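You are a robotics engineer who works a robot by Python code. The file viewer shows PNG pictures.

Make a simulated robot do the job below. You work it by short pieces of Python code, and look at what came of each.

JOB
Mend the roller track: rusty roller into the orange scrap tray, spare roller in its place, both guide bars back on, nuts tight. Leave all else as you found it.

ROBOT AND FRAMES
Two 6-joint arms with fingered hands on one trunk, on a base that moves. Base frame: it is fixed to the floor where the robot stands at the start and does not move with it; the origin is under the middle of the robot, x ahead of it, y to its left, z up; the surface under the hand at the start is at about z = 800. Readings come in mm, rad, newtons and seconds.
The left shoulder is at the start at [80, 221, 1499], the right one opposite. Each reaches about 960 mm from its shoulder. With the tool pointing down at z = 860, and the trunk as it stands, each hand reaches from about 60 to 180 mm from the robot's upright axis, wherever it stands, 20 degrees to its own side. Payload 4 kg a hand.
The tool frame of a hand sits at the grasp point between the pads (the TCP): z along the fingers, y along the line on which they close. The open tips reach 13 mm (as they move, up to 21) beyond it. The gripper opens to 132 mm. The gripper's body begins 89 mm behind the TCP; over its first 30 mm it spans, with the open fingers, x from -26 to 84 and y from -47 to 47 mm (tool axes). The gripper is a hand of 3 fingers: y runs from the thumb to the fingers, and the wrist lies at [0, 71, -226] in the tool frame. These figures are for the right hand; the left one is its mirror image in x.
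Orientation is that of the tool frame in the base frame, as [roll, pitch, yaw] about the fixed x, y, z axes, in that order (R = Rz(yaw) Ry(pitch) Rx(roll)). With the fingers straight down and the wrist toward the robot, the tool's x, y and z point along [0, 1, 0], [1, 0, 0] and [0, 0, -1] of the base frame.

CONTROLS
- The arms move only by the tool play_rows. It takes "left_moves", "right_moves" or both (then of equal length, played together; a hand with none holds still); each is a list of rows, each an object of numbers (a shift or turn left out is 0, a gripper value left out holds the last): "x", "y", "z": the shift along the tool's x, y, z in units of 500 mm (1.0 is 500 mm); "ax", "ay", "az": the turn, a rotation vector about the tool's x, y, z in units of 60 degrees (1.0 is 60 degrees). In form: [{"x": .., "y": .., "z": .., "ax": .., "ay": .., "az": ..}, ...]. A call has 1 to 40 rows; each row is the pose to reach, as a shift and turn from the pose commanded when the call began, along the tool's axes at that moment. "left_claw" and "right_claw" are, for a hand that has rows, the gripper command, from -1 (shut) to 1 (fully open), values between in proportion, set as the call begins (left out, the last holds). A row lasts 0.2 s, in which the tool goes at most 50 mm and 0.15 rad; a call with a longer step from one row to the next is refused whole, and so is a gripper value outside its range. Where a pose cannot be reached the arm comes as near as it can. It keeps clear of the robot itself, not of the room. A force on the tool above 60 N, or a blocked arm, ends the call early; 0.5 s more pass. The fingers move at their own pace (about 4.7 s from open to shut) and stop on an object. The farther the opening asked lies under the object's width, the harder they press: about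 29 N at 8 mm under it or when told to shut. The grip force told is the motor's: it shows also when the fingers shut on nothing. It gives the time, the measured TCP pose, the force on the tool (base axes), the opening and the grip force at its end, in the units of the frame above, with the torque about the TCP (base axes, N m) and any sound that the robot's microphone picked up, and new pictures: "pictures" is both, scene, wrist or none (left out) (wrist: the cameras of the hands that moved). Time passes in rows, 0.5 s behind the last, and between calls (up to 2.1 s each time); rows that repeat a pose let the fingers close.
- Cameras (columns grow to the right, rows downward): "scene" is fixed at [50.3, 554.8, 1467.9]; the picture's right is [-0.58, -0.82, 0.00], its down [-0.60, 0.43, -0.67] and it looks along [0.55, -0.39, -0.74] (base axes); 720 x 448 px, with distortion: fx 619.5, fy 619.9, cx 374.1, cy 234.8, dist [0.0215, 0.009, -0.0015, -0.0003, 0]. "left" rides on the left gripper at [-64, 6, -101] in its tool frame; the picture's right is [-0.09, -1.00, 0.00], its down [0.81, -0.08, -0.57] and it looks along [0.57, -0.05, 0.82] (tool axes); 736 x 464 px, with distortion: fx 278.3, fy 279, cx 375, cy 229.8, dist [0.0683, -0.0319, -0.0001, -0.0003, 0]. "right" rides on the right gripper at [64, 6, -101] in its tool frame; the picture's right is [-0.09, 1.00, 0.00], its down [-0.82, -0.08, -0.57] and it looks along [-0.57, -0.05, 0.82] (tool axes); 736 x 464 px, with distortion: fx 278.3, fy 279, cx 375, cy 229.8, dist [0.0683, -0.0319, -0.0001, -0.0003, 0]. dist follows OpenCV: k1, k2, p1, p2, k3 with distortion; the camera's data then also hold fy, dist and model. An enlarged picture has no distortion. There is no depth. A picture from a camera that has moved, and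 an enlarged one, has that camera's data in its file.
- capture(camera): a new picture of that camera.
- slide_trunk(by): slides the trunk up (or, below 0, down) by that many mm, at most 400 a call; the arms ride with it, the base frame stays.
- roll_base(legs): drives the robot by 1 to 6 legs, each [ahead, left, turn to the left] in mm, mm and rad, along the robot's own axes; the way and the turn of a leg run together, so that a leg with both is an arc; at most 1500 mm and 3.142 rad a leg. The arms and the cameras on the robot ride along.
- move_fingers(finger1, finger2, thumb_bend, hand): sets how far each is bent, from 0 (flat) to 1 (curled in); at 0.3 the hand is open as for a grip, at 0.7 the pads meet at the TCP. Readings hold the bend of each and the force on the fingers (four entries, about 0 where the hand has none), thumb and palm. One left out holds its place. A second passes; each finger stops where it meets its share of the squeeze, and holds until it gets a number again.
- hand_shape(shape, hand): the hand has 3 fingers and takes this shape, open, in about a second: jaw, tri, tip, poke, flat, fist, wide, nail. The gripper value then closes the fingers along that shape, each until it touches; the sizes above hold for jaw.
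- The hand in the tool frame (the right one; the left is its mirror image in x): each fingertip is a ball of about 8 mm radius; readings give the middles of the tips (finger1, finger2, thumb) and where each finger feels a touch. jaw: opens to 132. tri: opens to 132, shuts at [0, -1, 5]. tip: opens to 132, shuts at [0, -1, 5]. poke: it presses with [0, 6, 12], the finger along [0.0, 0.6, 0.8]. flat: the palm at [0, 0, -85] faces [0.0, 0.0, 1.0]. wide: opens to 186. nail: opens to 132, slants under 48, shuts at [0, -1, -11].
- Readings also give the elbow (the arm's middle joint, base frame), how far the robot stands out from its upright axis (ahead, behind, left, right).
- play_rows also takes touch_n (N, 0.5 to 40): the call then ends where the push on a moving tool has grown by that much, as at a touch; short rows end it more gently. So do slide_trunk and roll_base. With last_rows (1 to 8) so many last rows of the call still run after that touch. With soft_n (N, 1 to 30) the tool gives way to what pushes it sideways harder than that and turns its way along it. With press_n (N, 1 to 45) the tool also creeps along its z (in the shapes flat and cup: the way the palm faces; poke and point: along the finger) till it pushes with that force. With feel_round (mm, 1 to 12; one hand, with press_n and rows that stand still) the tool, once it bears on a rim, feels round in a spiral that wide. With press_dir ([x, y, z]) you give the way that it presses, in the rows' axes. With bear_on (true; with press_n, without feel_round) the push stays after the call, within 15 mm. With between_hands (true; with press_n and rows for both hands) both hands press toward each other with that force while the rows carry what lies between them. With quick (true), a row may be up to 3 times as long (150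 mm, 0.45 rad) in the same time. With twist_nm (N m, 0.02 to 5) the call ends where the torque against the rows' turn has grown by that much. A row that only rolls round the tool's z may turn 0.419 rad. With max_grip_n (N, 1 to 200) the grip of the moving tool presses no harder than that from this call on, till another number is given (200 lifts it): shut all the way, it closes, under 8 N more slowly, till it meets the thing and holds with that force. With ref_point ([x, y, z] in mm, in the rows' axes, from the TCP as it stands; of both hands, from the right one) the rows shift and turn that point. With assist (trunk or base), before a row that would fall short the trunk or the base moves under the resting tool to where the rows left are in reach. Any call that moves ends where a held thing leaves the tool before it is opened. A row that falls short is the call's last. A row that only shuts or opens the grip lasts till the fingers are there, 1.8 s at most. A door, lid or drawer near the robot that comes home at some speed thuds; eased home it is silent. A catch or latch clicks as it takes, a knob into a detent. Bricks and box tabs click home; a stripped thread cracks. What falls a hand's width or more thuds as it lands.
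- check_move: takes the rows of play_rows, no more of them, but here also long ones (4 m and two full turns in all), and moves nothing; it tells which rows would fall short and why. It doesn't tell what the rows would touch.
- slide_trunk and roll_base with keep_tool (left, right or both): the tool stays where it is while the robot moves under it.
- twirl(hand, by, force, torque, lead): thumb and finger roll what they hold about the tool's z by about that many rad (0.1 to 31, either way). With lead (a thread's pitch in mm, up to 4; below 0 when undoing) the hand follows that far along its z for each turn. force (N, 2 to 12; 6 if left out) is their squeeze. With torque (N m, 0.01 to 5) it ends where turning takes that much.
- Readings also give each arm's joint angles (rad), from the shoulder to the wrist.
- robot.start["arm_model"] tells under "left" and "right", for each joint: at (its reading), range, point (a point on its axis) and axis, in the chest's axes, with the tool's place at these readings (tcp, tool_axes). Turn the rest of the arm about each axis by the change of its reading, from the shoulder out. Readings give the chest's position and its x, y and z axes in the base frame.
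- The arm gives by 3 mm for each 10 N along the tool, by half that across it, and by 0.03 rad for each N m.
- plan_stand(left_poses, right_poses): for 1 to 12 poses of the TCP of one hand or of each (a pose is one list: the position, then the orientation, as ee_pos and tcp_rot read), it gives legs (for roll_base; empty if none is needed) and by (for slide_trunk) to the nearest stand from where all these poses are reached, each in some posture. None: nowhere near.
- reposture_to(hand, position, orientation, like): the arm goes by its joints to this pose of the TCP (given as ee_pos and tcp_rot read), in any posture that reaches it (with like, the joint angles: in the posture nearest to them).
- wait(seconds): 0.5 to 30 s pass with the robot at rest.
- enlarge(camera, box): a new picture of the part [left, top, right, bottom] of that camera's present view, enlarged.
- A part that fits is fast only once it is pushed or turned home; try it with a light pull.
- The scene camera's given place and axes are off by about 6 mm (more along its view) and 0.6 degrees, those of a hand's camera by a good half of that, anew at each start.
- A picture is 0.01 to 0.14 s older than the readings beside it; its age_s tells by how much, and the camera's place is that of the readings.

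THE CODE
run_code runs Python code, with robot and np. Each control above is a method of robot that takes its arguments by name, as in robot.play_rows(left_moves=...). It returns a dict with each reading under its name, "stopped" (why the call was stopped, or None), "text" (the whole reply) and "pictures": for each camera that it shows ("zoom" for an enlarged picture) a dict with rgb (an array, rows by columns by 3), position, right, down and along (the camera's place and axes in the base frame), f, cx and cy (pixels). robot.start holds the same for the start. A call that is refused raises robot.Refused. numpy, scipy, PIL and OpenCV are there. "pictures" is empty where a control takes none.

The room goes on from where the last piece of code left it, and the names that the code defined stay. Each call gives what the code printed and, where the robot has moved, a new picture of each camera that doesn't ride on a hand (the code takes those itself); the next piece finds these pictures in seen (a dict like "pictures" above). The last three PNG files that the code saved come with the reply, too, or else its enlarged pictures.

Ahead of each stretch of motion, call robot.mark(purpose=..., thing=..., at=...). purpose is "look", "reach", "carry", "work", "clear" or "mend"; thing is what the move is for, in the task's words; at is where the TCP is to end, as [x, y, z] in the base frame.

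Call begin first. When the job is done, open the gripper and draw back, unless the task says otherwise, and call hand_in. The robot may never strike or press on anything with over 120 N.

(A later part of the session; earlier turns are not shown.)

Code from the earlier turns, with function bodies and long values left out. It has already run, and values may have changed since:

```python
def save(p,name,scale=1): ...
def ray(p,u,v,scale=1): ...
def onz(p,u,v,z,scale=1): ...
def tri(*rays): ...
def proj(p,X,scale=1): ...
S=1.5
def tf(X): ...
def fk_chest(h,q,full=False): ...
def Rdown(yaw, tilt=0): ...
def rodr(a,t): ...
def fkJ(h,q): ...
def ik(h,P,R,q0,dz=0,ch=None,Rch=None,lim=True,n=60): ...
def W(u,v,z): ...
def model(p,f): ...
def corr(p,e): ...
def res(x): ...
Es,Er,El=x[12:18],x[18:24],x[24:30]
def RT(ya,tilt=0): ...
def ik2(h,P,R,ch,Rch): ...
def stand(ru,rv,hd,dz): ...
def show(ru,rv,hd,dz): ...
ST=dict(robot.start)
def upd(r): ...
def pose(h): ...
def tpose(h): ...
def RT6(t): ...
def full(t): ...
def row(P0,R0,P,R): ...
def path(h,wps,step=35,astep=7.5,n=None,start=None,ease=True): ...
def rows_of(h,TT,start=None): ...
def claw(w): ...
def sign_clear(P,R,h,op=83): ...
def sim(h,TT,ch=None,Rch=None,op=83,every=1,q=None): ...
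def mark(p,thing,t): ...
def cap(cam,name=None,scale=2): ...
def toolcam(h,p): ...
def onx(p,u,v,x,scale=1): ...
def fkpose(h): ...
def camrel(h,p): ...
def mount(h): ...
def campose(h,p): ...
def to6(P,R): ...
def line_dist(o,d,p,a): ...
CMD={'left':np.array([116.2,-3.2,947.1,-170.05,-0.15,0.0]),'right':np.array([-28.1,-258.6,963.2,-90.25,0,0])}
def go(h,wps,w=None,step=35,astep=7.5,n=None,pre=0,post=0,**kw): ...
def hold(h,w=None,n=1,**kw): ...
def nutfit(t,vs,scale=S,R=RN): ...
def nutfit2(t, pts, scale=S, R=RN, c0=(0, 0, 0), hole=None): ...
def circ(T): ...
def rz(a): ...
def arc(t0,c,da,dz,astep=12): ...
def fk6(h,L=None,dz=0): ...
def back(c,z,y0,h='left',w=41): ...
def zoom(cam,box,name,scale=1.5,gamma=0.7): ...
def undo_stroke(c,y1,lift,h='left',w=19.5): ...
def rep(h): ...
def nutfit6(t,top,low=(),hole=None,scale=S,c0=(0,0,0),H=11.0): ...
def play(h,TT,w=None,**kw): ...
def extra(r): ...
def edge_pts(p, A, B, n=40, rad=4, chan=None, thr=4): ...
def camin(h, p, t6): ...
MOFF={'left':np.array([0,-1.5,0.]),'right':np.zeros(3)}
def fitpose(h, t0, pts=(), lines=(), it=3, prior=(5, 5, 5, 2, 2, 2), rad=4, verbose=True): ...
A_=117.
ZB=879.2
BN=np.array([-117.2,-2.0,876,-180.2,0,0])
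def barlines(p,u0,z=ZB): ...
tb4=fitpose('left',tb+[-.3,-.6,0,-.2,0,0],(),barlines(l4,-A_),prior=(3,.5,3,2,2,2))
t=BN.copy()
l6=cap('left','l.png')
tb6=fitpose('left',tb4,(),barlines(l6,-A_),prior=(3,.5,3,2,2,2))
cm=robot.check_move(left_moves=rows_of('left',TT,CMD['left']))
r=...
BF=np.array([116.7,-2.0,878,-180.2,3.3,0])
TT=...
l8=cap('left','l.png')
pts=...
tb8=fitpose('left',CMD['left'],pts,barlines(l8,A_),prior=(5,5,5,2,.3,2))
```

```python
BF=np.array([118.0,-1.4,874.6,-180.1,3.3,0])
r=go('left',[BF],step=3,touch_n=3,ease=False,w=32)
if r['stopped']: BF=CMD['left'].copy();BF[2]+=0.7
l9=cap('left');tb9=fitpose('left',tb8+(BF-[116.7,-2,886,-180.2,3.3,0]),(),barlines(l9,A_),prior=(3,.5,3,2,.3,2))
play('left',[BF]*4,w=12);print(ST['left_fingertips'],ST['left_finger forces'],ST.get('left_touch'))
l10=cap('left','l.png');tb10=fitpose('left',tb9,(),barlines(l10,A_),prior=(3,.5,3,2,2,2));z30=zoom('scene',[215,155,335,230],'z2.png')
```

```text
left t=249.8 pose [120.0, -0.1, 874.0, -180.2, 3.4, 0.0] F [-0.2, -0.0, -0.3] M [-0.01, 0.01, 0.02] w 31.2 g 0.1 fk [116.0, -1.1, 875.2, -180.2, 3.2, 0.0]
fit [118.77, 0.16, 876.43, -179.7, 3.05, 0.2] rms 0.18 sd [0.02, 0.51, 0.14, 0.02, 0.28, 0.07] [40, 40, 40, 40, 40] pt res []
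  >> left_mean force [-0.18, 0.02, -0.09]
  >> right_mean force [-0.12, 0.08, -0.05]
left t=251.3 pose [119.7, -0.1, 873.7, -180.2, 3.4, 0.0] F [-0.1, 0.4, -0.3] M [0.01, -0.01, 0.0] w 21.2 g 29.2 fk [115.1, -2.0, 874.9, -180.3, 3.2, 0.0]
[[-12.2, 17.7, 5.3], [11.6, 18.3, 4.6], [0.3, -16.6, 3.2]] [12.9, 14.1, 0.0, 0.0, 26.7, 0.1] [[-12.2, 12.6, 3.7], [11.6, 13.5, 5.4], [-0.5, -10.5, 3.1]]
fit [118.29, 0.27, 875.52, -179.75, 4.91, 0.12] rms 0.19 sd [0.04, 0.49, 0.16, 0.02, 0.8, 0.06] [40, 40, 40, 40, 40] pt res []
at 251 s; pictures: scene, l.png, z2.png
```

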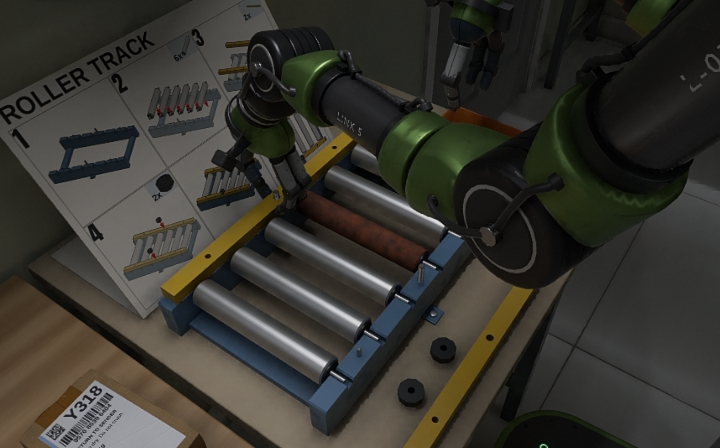

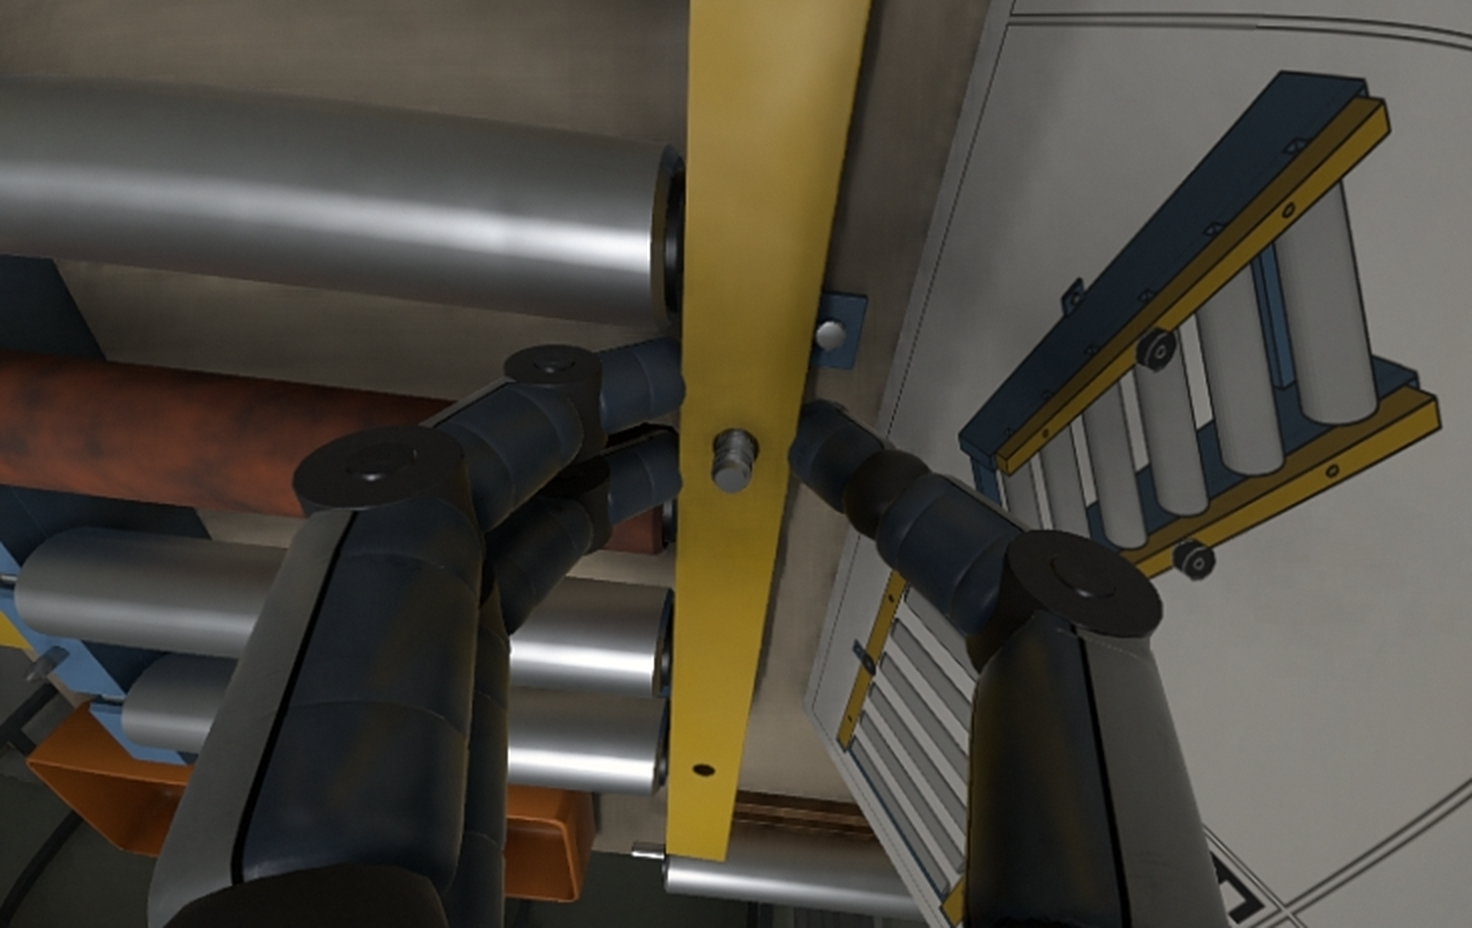

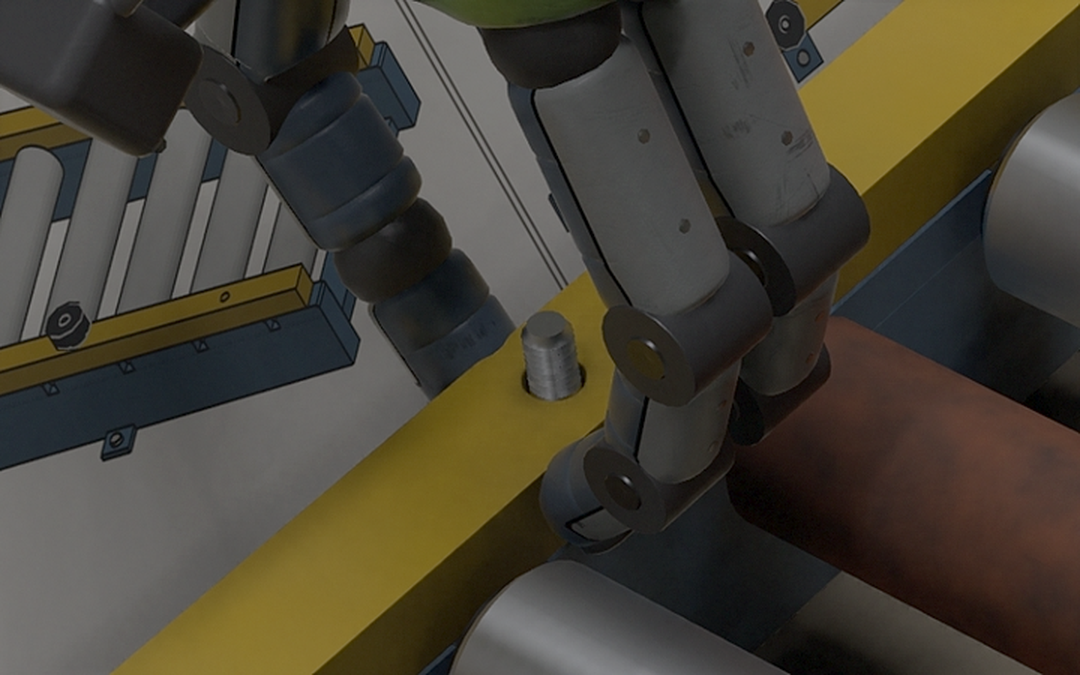

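```python
HB=np.array([-225,40,950,-180.1,3.3,0])
mark('carry','far guide bar',HB)
t=BF.copy();t[2]+=35
r=go('left',[t],step=5,touch_n=12,ease=False)
l11=cap('left','l.png');fkBF=fk6('left');tb11=fitpose('left',tb10,(),barlines(l11,A_),prior=(3,.5,3,2,2,2))
z31=zoom('scene',[140,225,260,325],'z1.png');z32=zoom('scene',[215,155,335,230],'z2.png');z33=zoom('scene',[310,85,440,175],None)
TL=path('left',[[108,0,924,-180.1,3.3],[40,8,942,-180.1,3.3],HB],start=CMD['left'],step=32)
q=sim('left',TL,every=3);print(robot.check_move(left_moves=rows_of('left',TL,CMD['left']))['text'])
print(len(TL))
```

```text
left t=253.5 pose [118.1, -0.3, 907.6, -180.2, 3.4, 0.0] F [-0.8, -0.0, -1.4] M [0.04, 0.01, 0.0] w 21.3 g 29.5 fk [114.7, -1.8, 909.4, -180.2, 3.1, 0.0]
fit [118.23, 0.53, 875.63, -179.85, 5.4, -0.09] rms 0.17 sd [0.04, 0.56, 0.17, 0.02, 0.76, 0.07] [40, 40, 40, 40, 40] pt res []
0 [ 110.1   -0.3  922.2 -180.1    3.3    0. ] e=0 [-0.35, 0.29, 1.38, -0.2, -1.07, -2.8] sign 23
3 [  24.5    9.8  943.  -180.1    3.3    0. ] e=0 [-0.39, 0.07, 1.74, -0.21, -1.2, -2.79] sign 108
6 [ -64.6   20.5  947.2 -180.1    3.3    0. ] e=0 [-0.45, -0.16, 1.99, -0.25, -1.24, -2.73] sign 188
9 [-153.7   31.3  949.5 -180.1    3.3    0. ] e=0 [-0.56, -0.4, 2.19, -0.31, -1.23, -2.62] sign 267
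12 [-225.    40.   950.  -180.1    3.3    0. ] e=0 [-0.72, -0.59, 2.3, -0.4, -1.21, -2.43] sign 332
every row is in reach
left fingertips at the last pose, as now bent (base frame): [[276.0, 227.0, 943.0], [284.0, 205.0, 943.0], [312.0, 228.0, 944.0]]
13
at 254 s; pictures: scene, l.png, z1.png, z2.png
```

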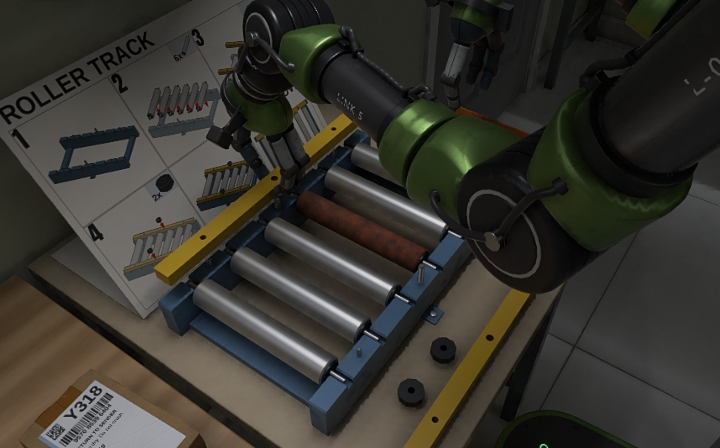

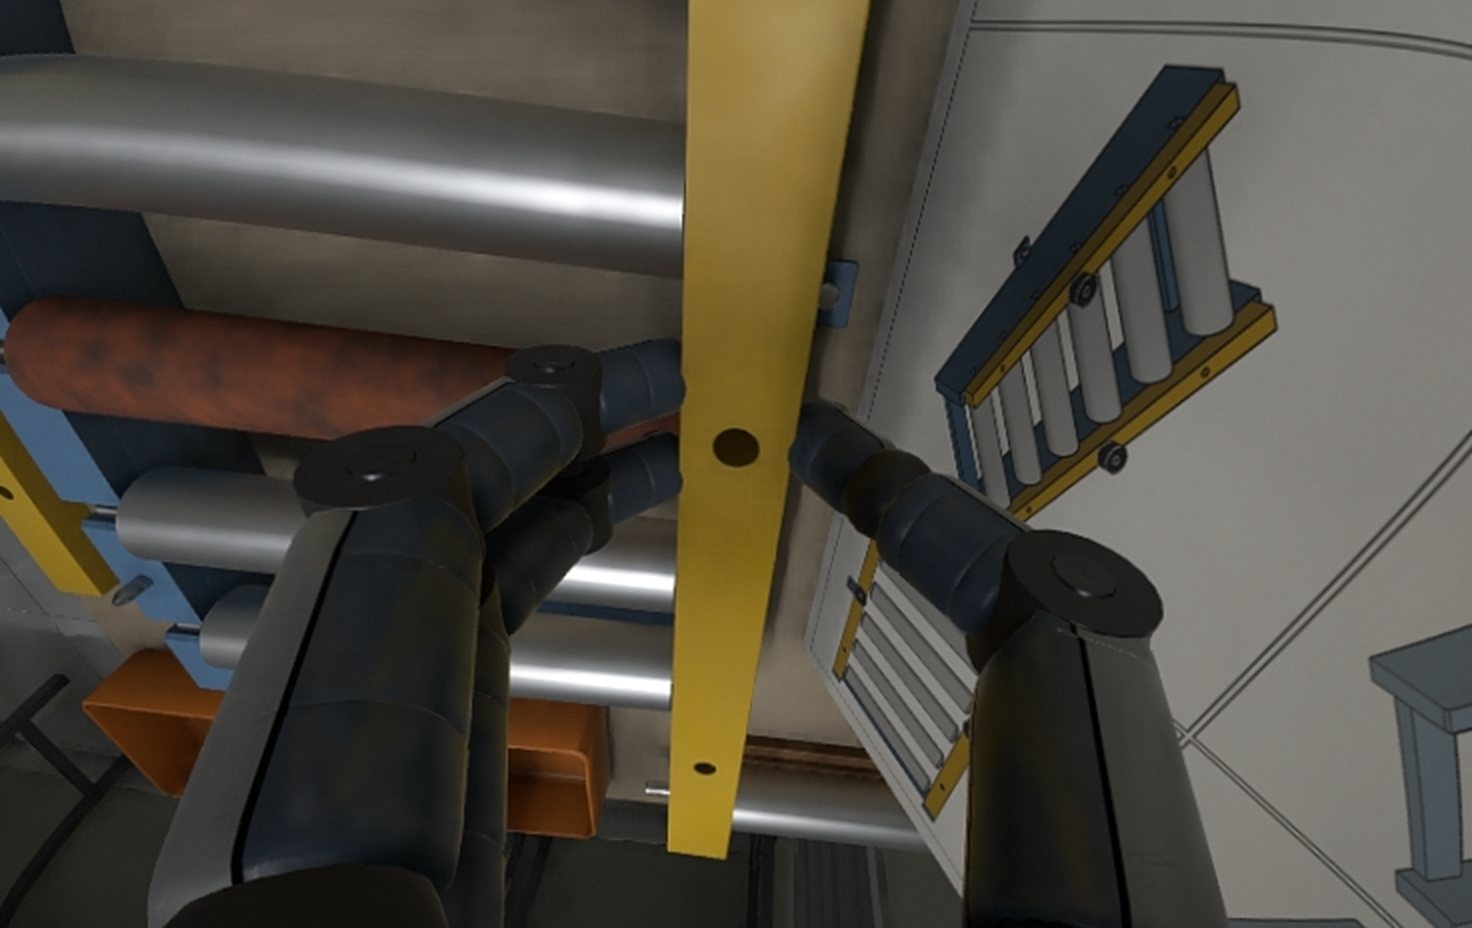

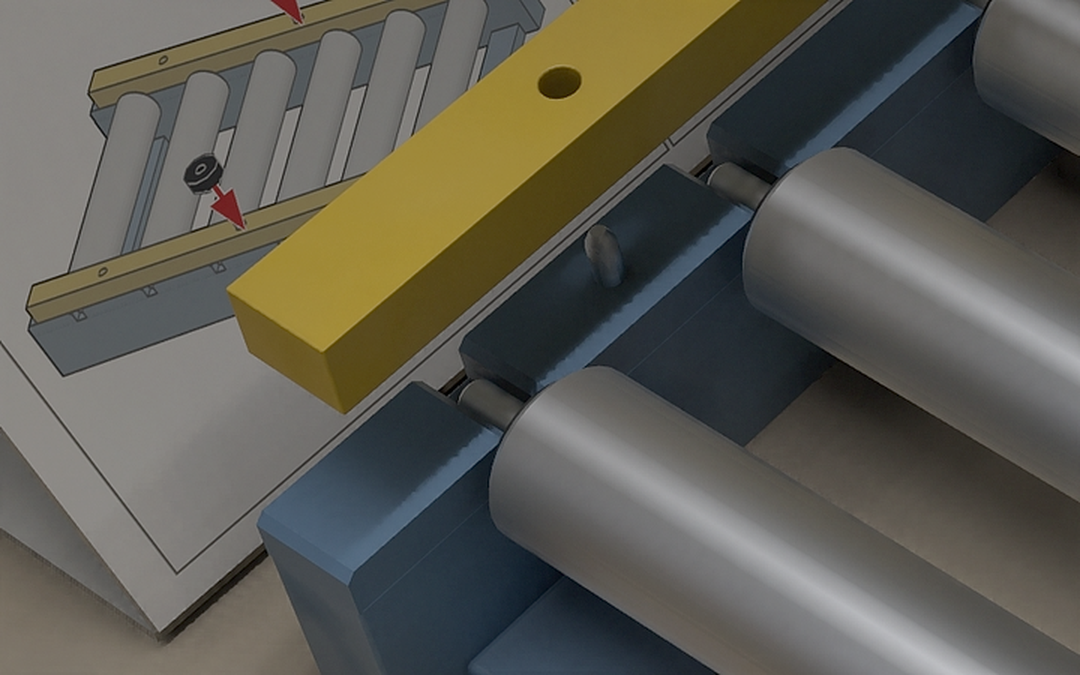

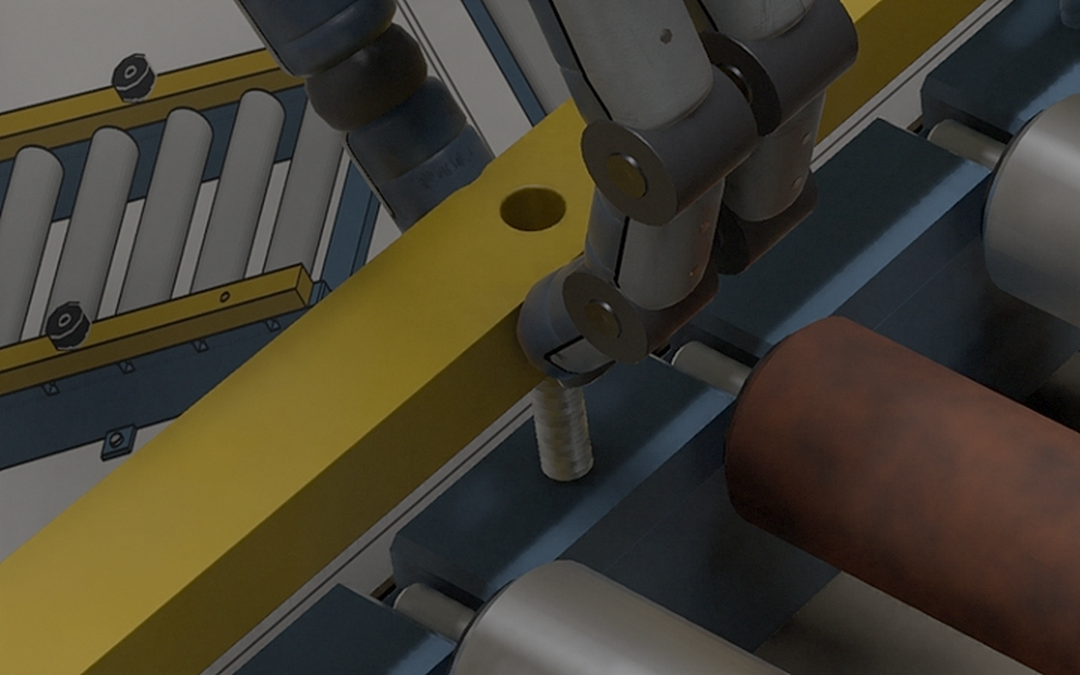

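```python
TL=path('left',[[108,2,924,-180.1,3.3],[40,20,942,-180.1,3.3],HB],start=CMD['left'],step=32)
r=play('left',TL)
z34=zoom('scene',[265,160,385,235],'z1.png');z35=zoom('scene',[400,90,640,240],None)
if not r['stopped']:
    mark('reach','rusty roller',[0,-33,858])
    go('right',[[-10,-110,945,-90],[0,-36,915,-90],[0,-33,893,-90]],w=47,step=34)
r3=cap('right','r.png');l12=cap('left','l.png')
```

```text
left t=256.7 pose [-224.5, 42.5, 947.8, -180.2, 3.3, 0.0] F [0.1, 0.3, -1.5] M [0.01, 0.04, 0.03] w 21.2 g 28.5 fk [-226.1, 40.2, 949.9, -180.2, 3.0, -0.0]
right t=259.1 pose [-1.7, -32.2, 894.8, -90.2, 0.2, 0.0] F [-0.6, -0.1, 0.3] M [-0.0, -0.01, -0.01] w 46.1 g 0.1 fk [-4.5, -34.2, 894.2, -90.2, 0.0, -0.2]
at 259 s; pictures: scene, z1.png, r.png, l.png
```

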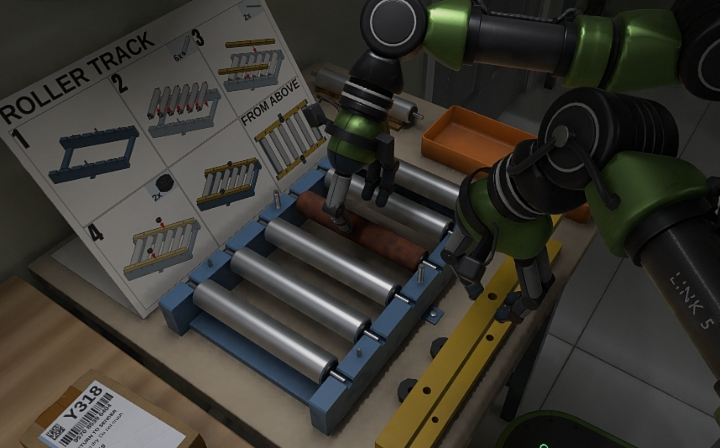

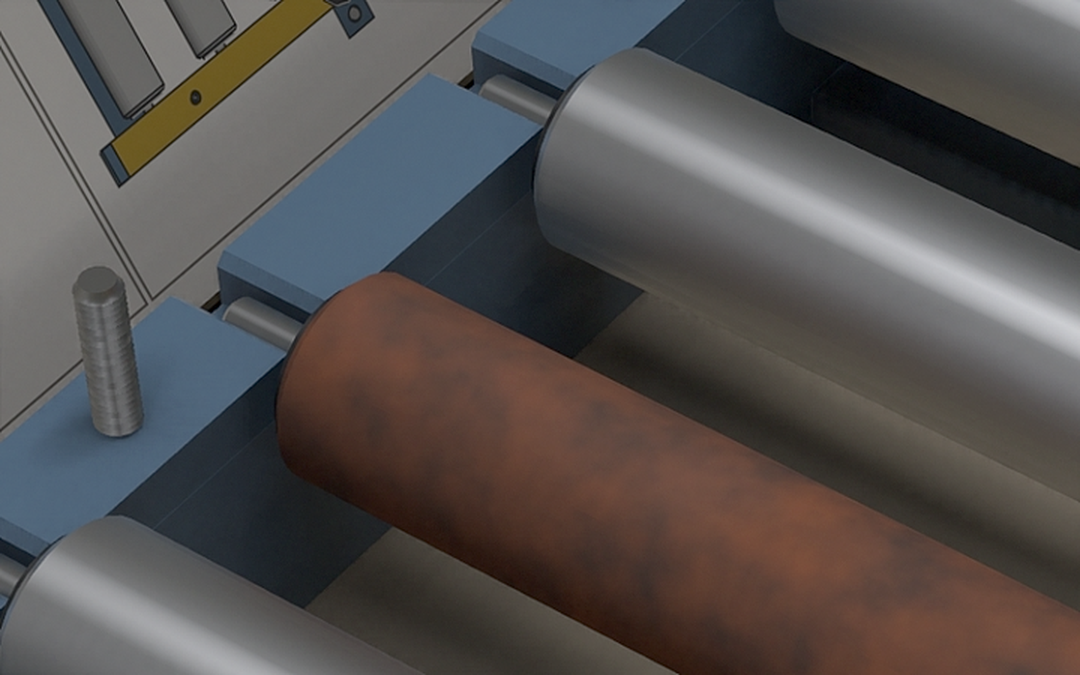

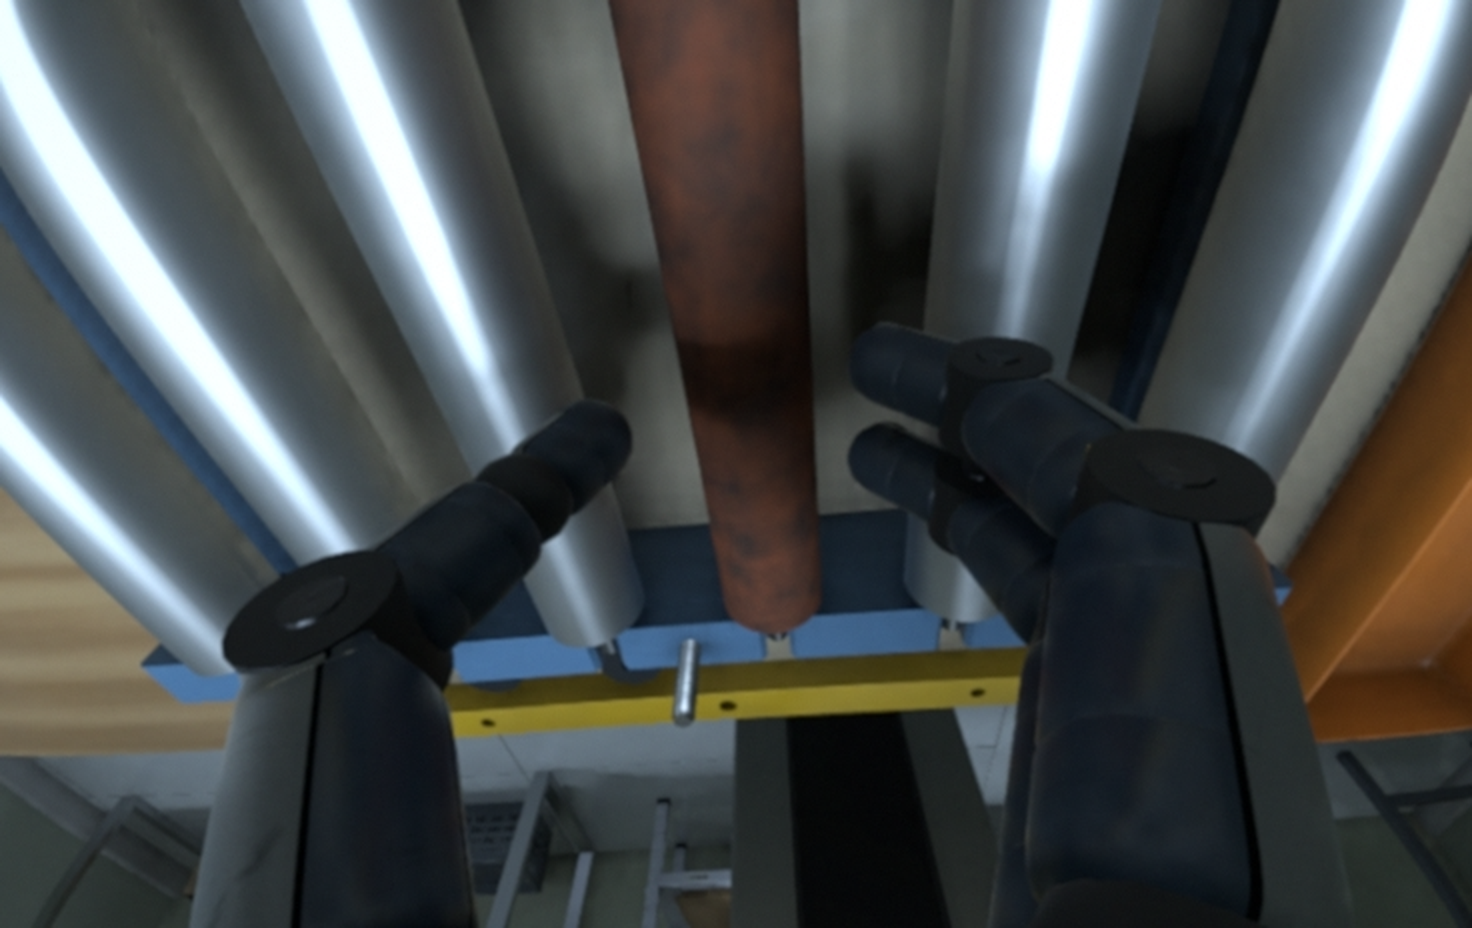

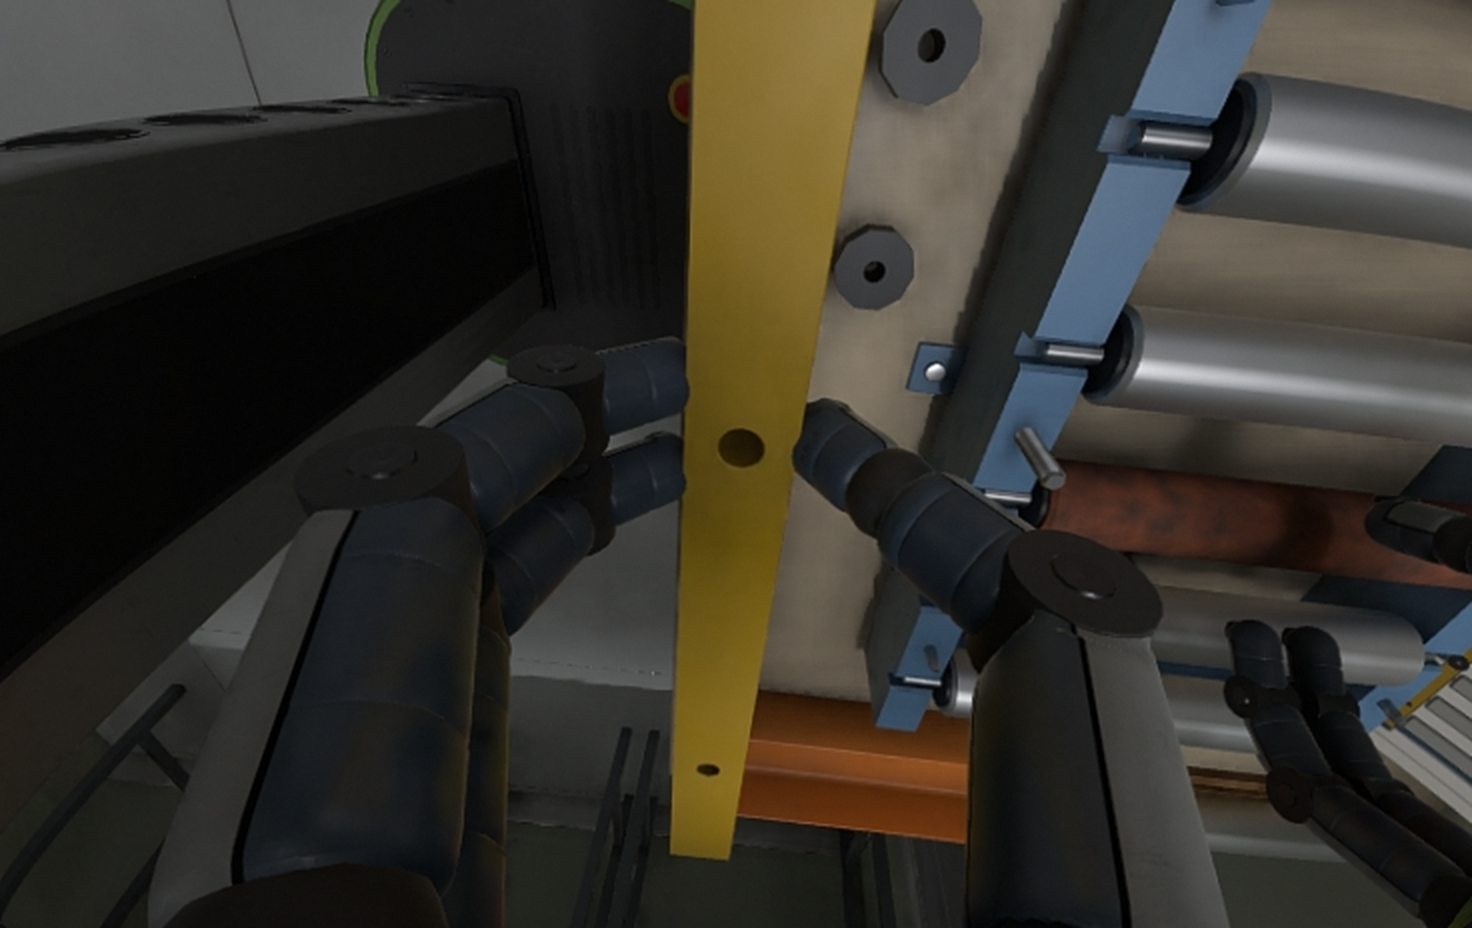

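```python
zr4=zoom('right',[260,150,480,288],'z1.png');zr5=zoom('right',[300,270,480,382],'z2.png');z36=zoom('scene',[280,160,440,260],'z3.png')
tipsR=np.array(ST['right_fingertips']);t=toolcam('right',zr4)
print(tipsR,proj(t,tipsR,S),[8.7*zr4['f']*1.5/((x-t['position'])@t['along']) for x in tipsR])
RR=18.
def cyl_lines(h,p,t6,v,z,u0,u1,chan=None,r=RR):
    c=camin(h,p,full(t6))['position'];d=np.array([c[1]-v,c[2]-z]);L=np.linalg.norm(d);a=np.arctan2(d[1],d[0]);b=np.arccos(r/L)
    return [(p,[u0,v+r*np.cos(a+s*b),z+r*np.sin(a+s*b)],[u1,v+r*np.cos(a+s*b),z+r*np.sin(a+s*b)],chan) for s in (1,-1)]
ZF=ZB-17.5;ZR=855.5
t3=CMD['right'].copy()
for k in range(2):
    lines=cyl_lines('right',r3,t3,-33,ZR,70,-92,[1,-.5,-.5])+[(r3,[-105,-23,ZF],[-105,-8,ZF]),(r3,[-105,-45,ZF],[-105,-85,ZF]),(r3,[-129,-45,ZF],[-129,-85,ZF]),(r3,[-105,55,ZF],[-105,80,ZF])]
    t3=fitpose('right',t3,[(r3,683,717,2,[-A_,0,891.])],lines,prior=(5,5,5,2,.5,.5))
zz=corr(z36,Es);print(proj(zz,[W(*t3[:3])+RT6(t3)@x for x in tipsR],S))
```

```text
[[ 11.9  31.2   5.6]
 [-12.3  31.1   4.8]
 [ -0.1 -32.4   4. ]] [[939.6 149.2]
 [925.8 394.8]
 [212.8 342.1]] [np.float64(105.57385981117127), np.float64(94.77914172567243), np.float64(98.00488759880044)]
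fit [-4.22, -34.59, 896.85, -90.57, 0.0, -0.7] rms 0.61 sd [0.53, 0.08, 0.41, 0.05, 0.06, 0.17] [15, 31, 32, 39, 40, 40] pt res [-0.2, 1.1]
fit [-4.33, -34.58, 896.82, -90.57, 0.01, -0.72] rms 0.65 sd [0.52, 0.08, 0.39, 0.05, 0.06, 0.16] [16, 32, 32, 40, 40, 40] pt res [-0.3, 1.1]
[[601.1 238.9]
 [699.9 285.7]
 [459.3 444.3]]
at 259 s; pictures: z1.png, z2.png, z3.png
```

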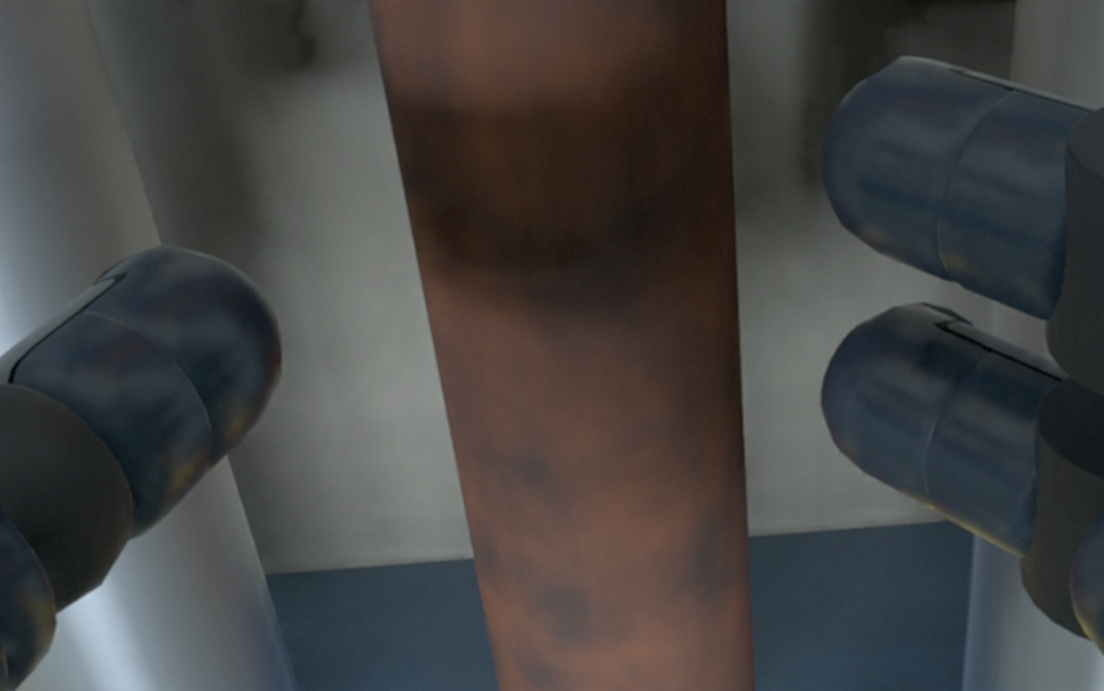

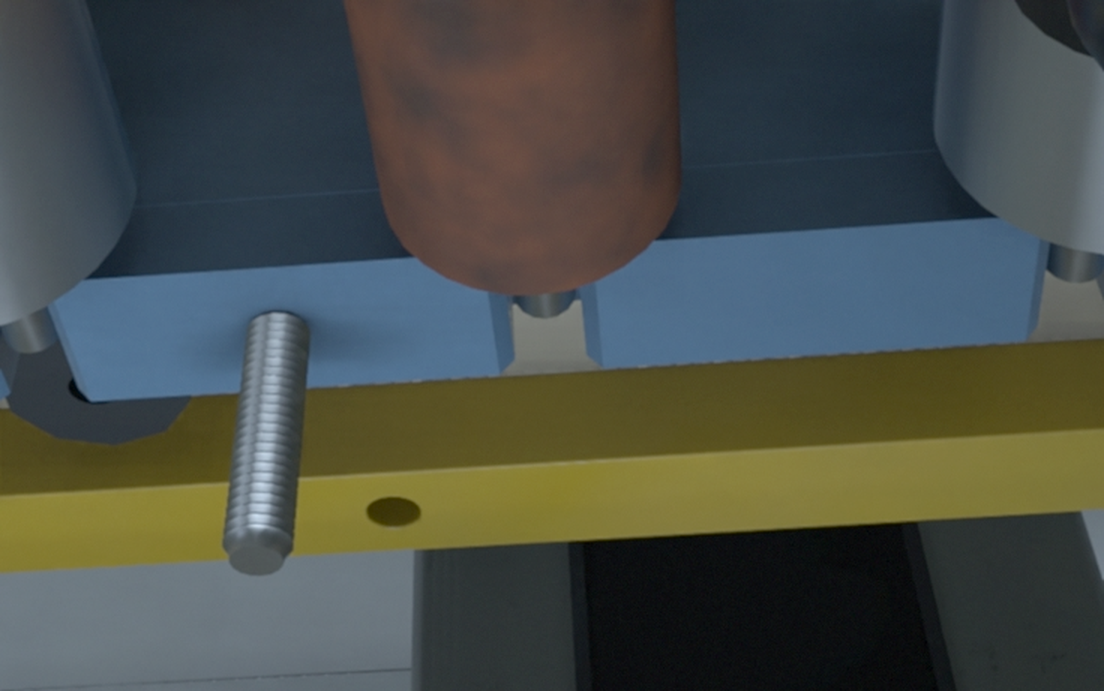

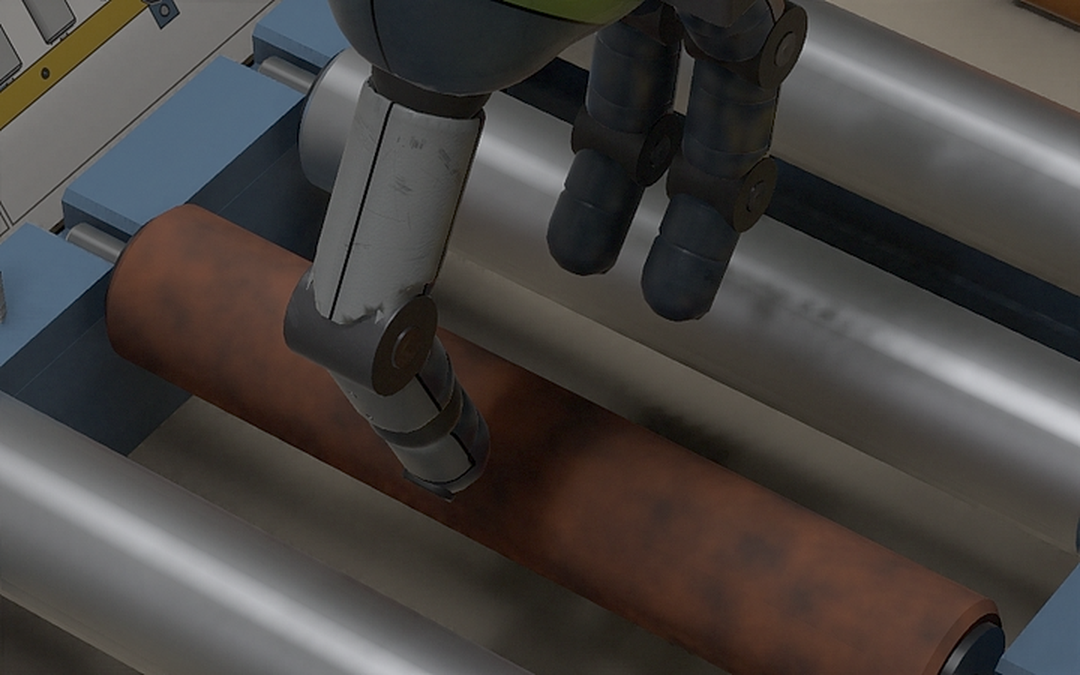

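```python
MOFF['right']=np.array([0,1.75,0.])
RU=np.array([1.8,-33.2,856,-89.8,0,0])
r=go('right',[[1.8,-33.2,880,-89.8],RU],w=43,step=5,touch_n=4,ease=False)
if r['stopped']:RU=CMD['right'].copy();RU[2]+=0.5
r4=cap('right','r.png')
if RU[2]<861:
    play('right',[RU]*4,w=24);print(ST['right_fingertips'],ST['right_finger forces'],ST.get('right_touch'))
r5=cap('right','r2.png');zl20=zoom('left',[460,190,600,278],'z1.png');zr6=zoom('right',[310,300,490,412],None)
```

```text
right t=261.3 pose [1.8, -32.6, 855.7, -89.8, 0.0, 0.1] F [0.4, -0.0, -0.2] M [0.01, -0.0, 0.0] w 43.5 g 0.1 fk [-1.1, -34.3, 856.1, -89.8, 0.0, -0.1]
  >> left_mean force [0.14, -0.22, -1.41]
  >> right_mean force [0.05, 0.15, 0.12]
right t=262.8 pose [2.4, -33.1, 854.1, -89.8, 0.0, 0.1] F [-0.2, -0.6, -1.2] M [0.03, 0.01, -0.01] w 32.6 g 29.2 fk [-1.4, -34.6, 855.4, -89.7, 0.1, -0.0]
[[11.6, 24.0, 5.0], [-11.3, 23.8, 4.8], [-0.4, -22.3, 2.6]] [13.2, 13.6, 0.0, 0.1, 26.7, 0.0] [[11.4, 19.2, 4.3], [-10.5, 19.4, 4.3], [-0.4, -16.3, 3.7]]
at 263 s; pictures: scene, r.png, r2.png, z1.png
```

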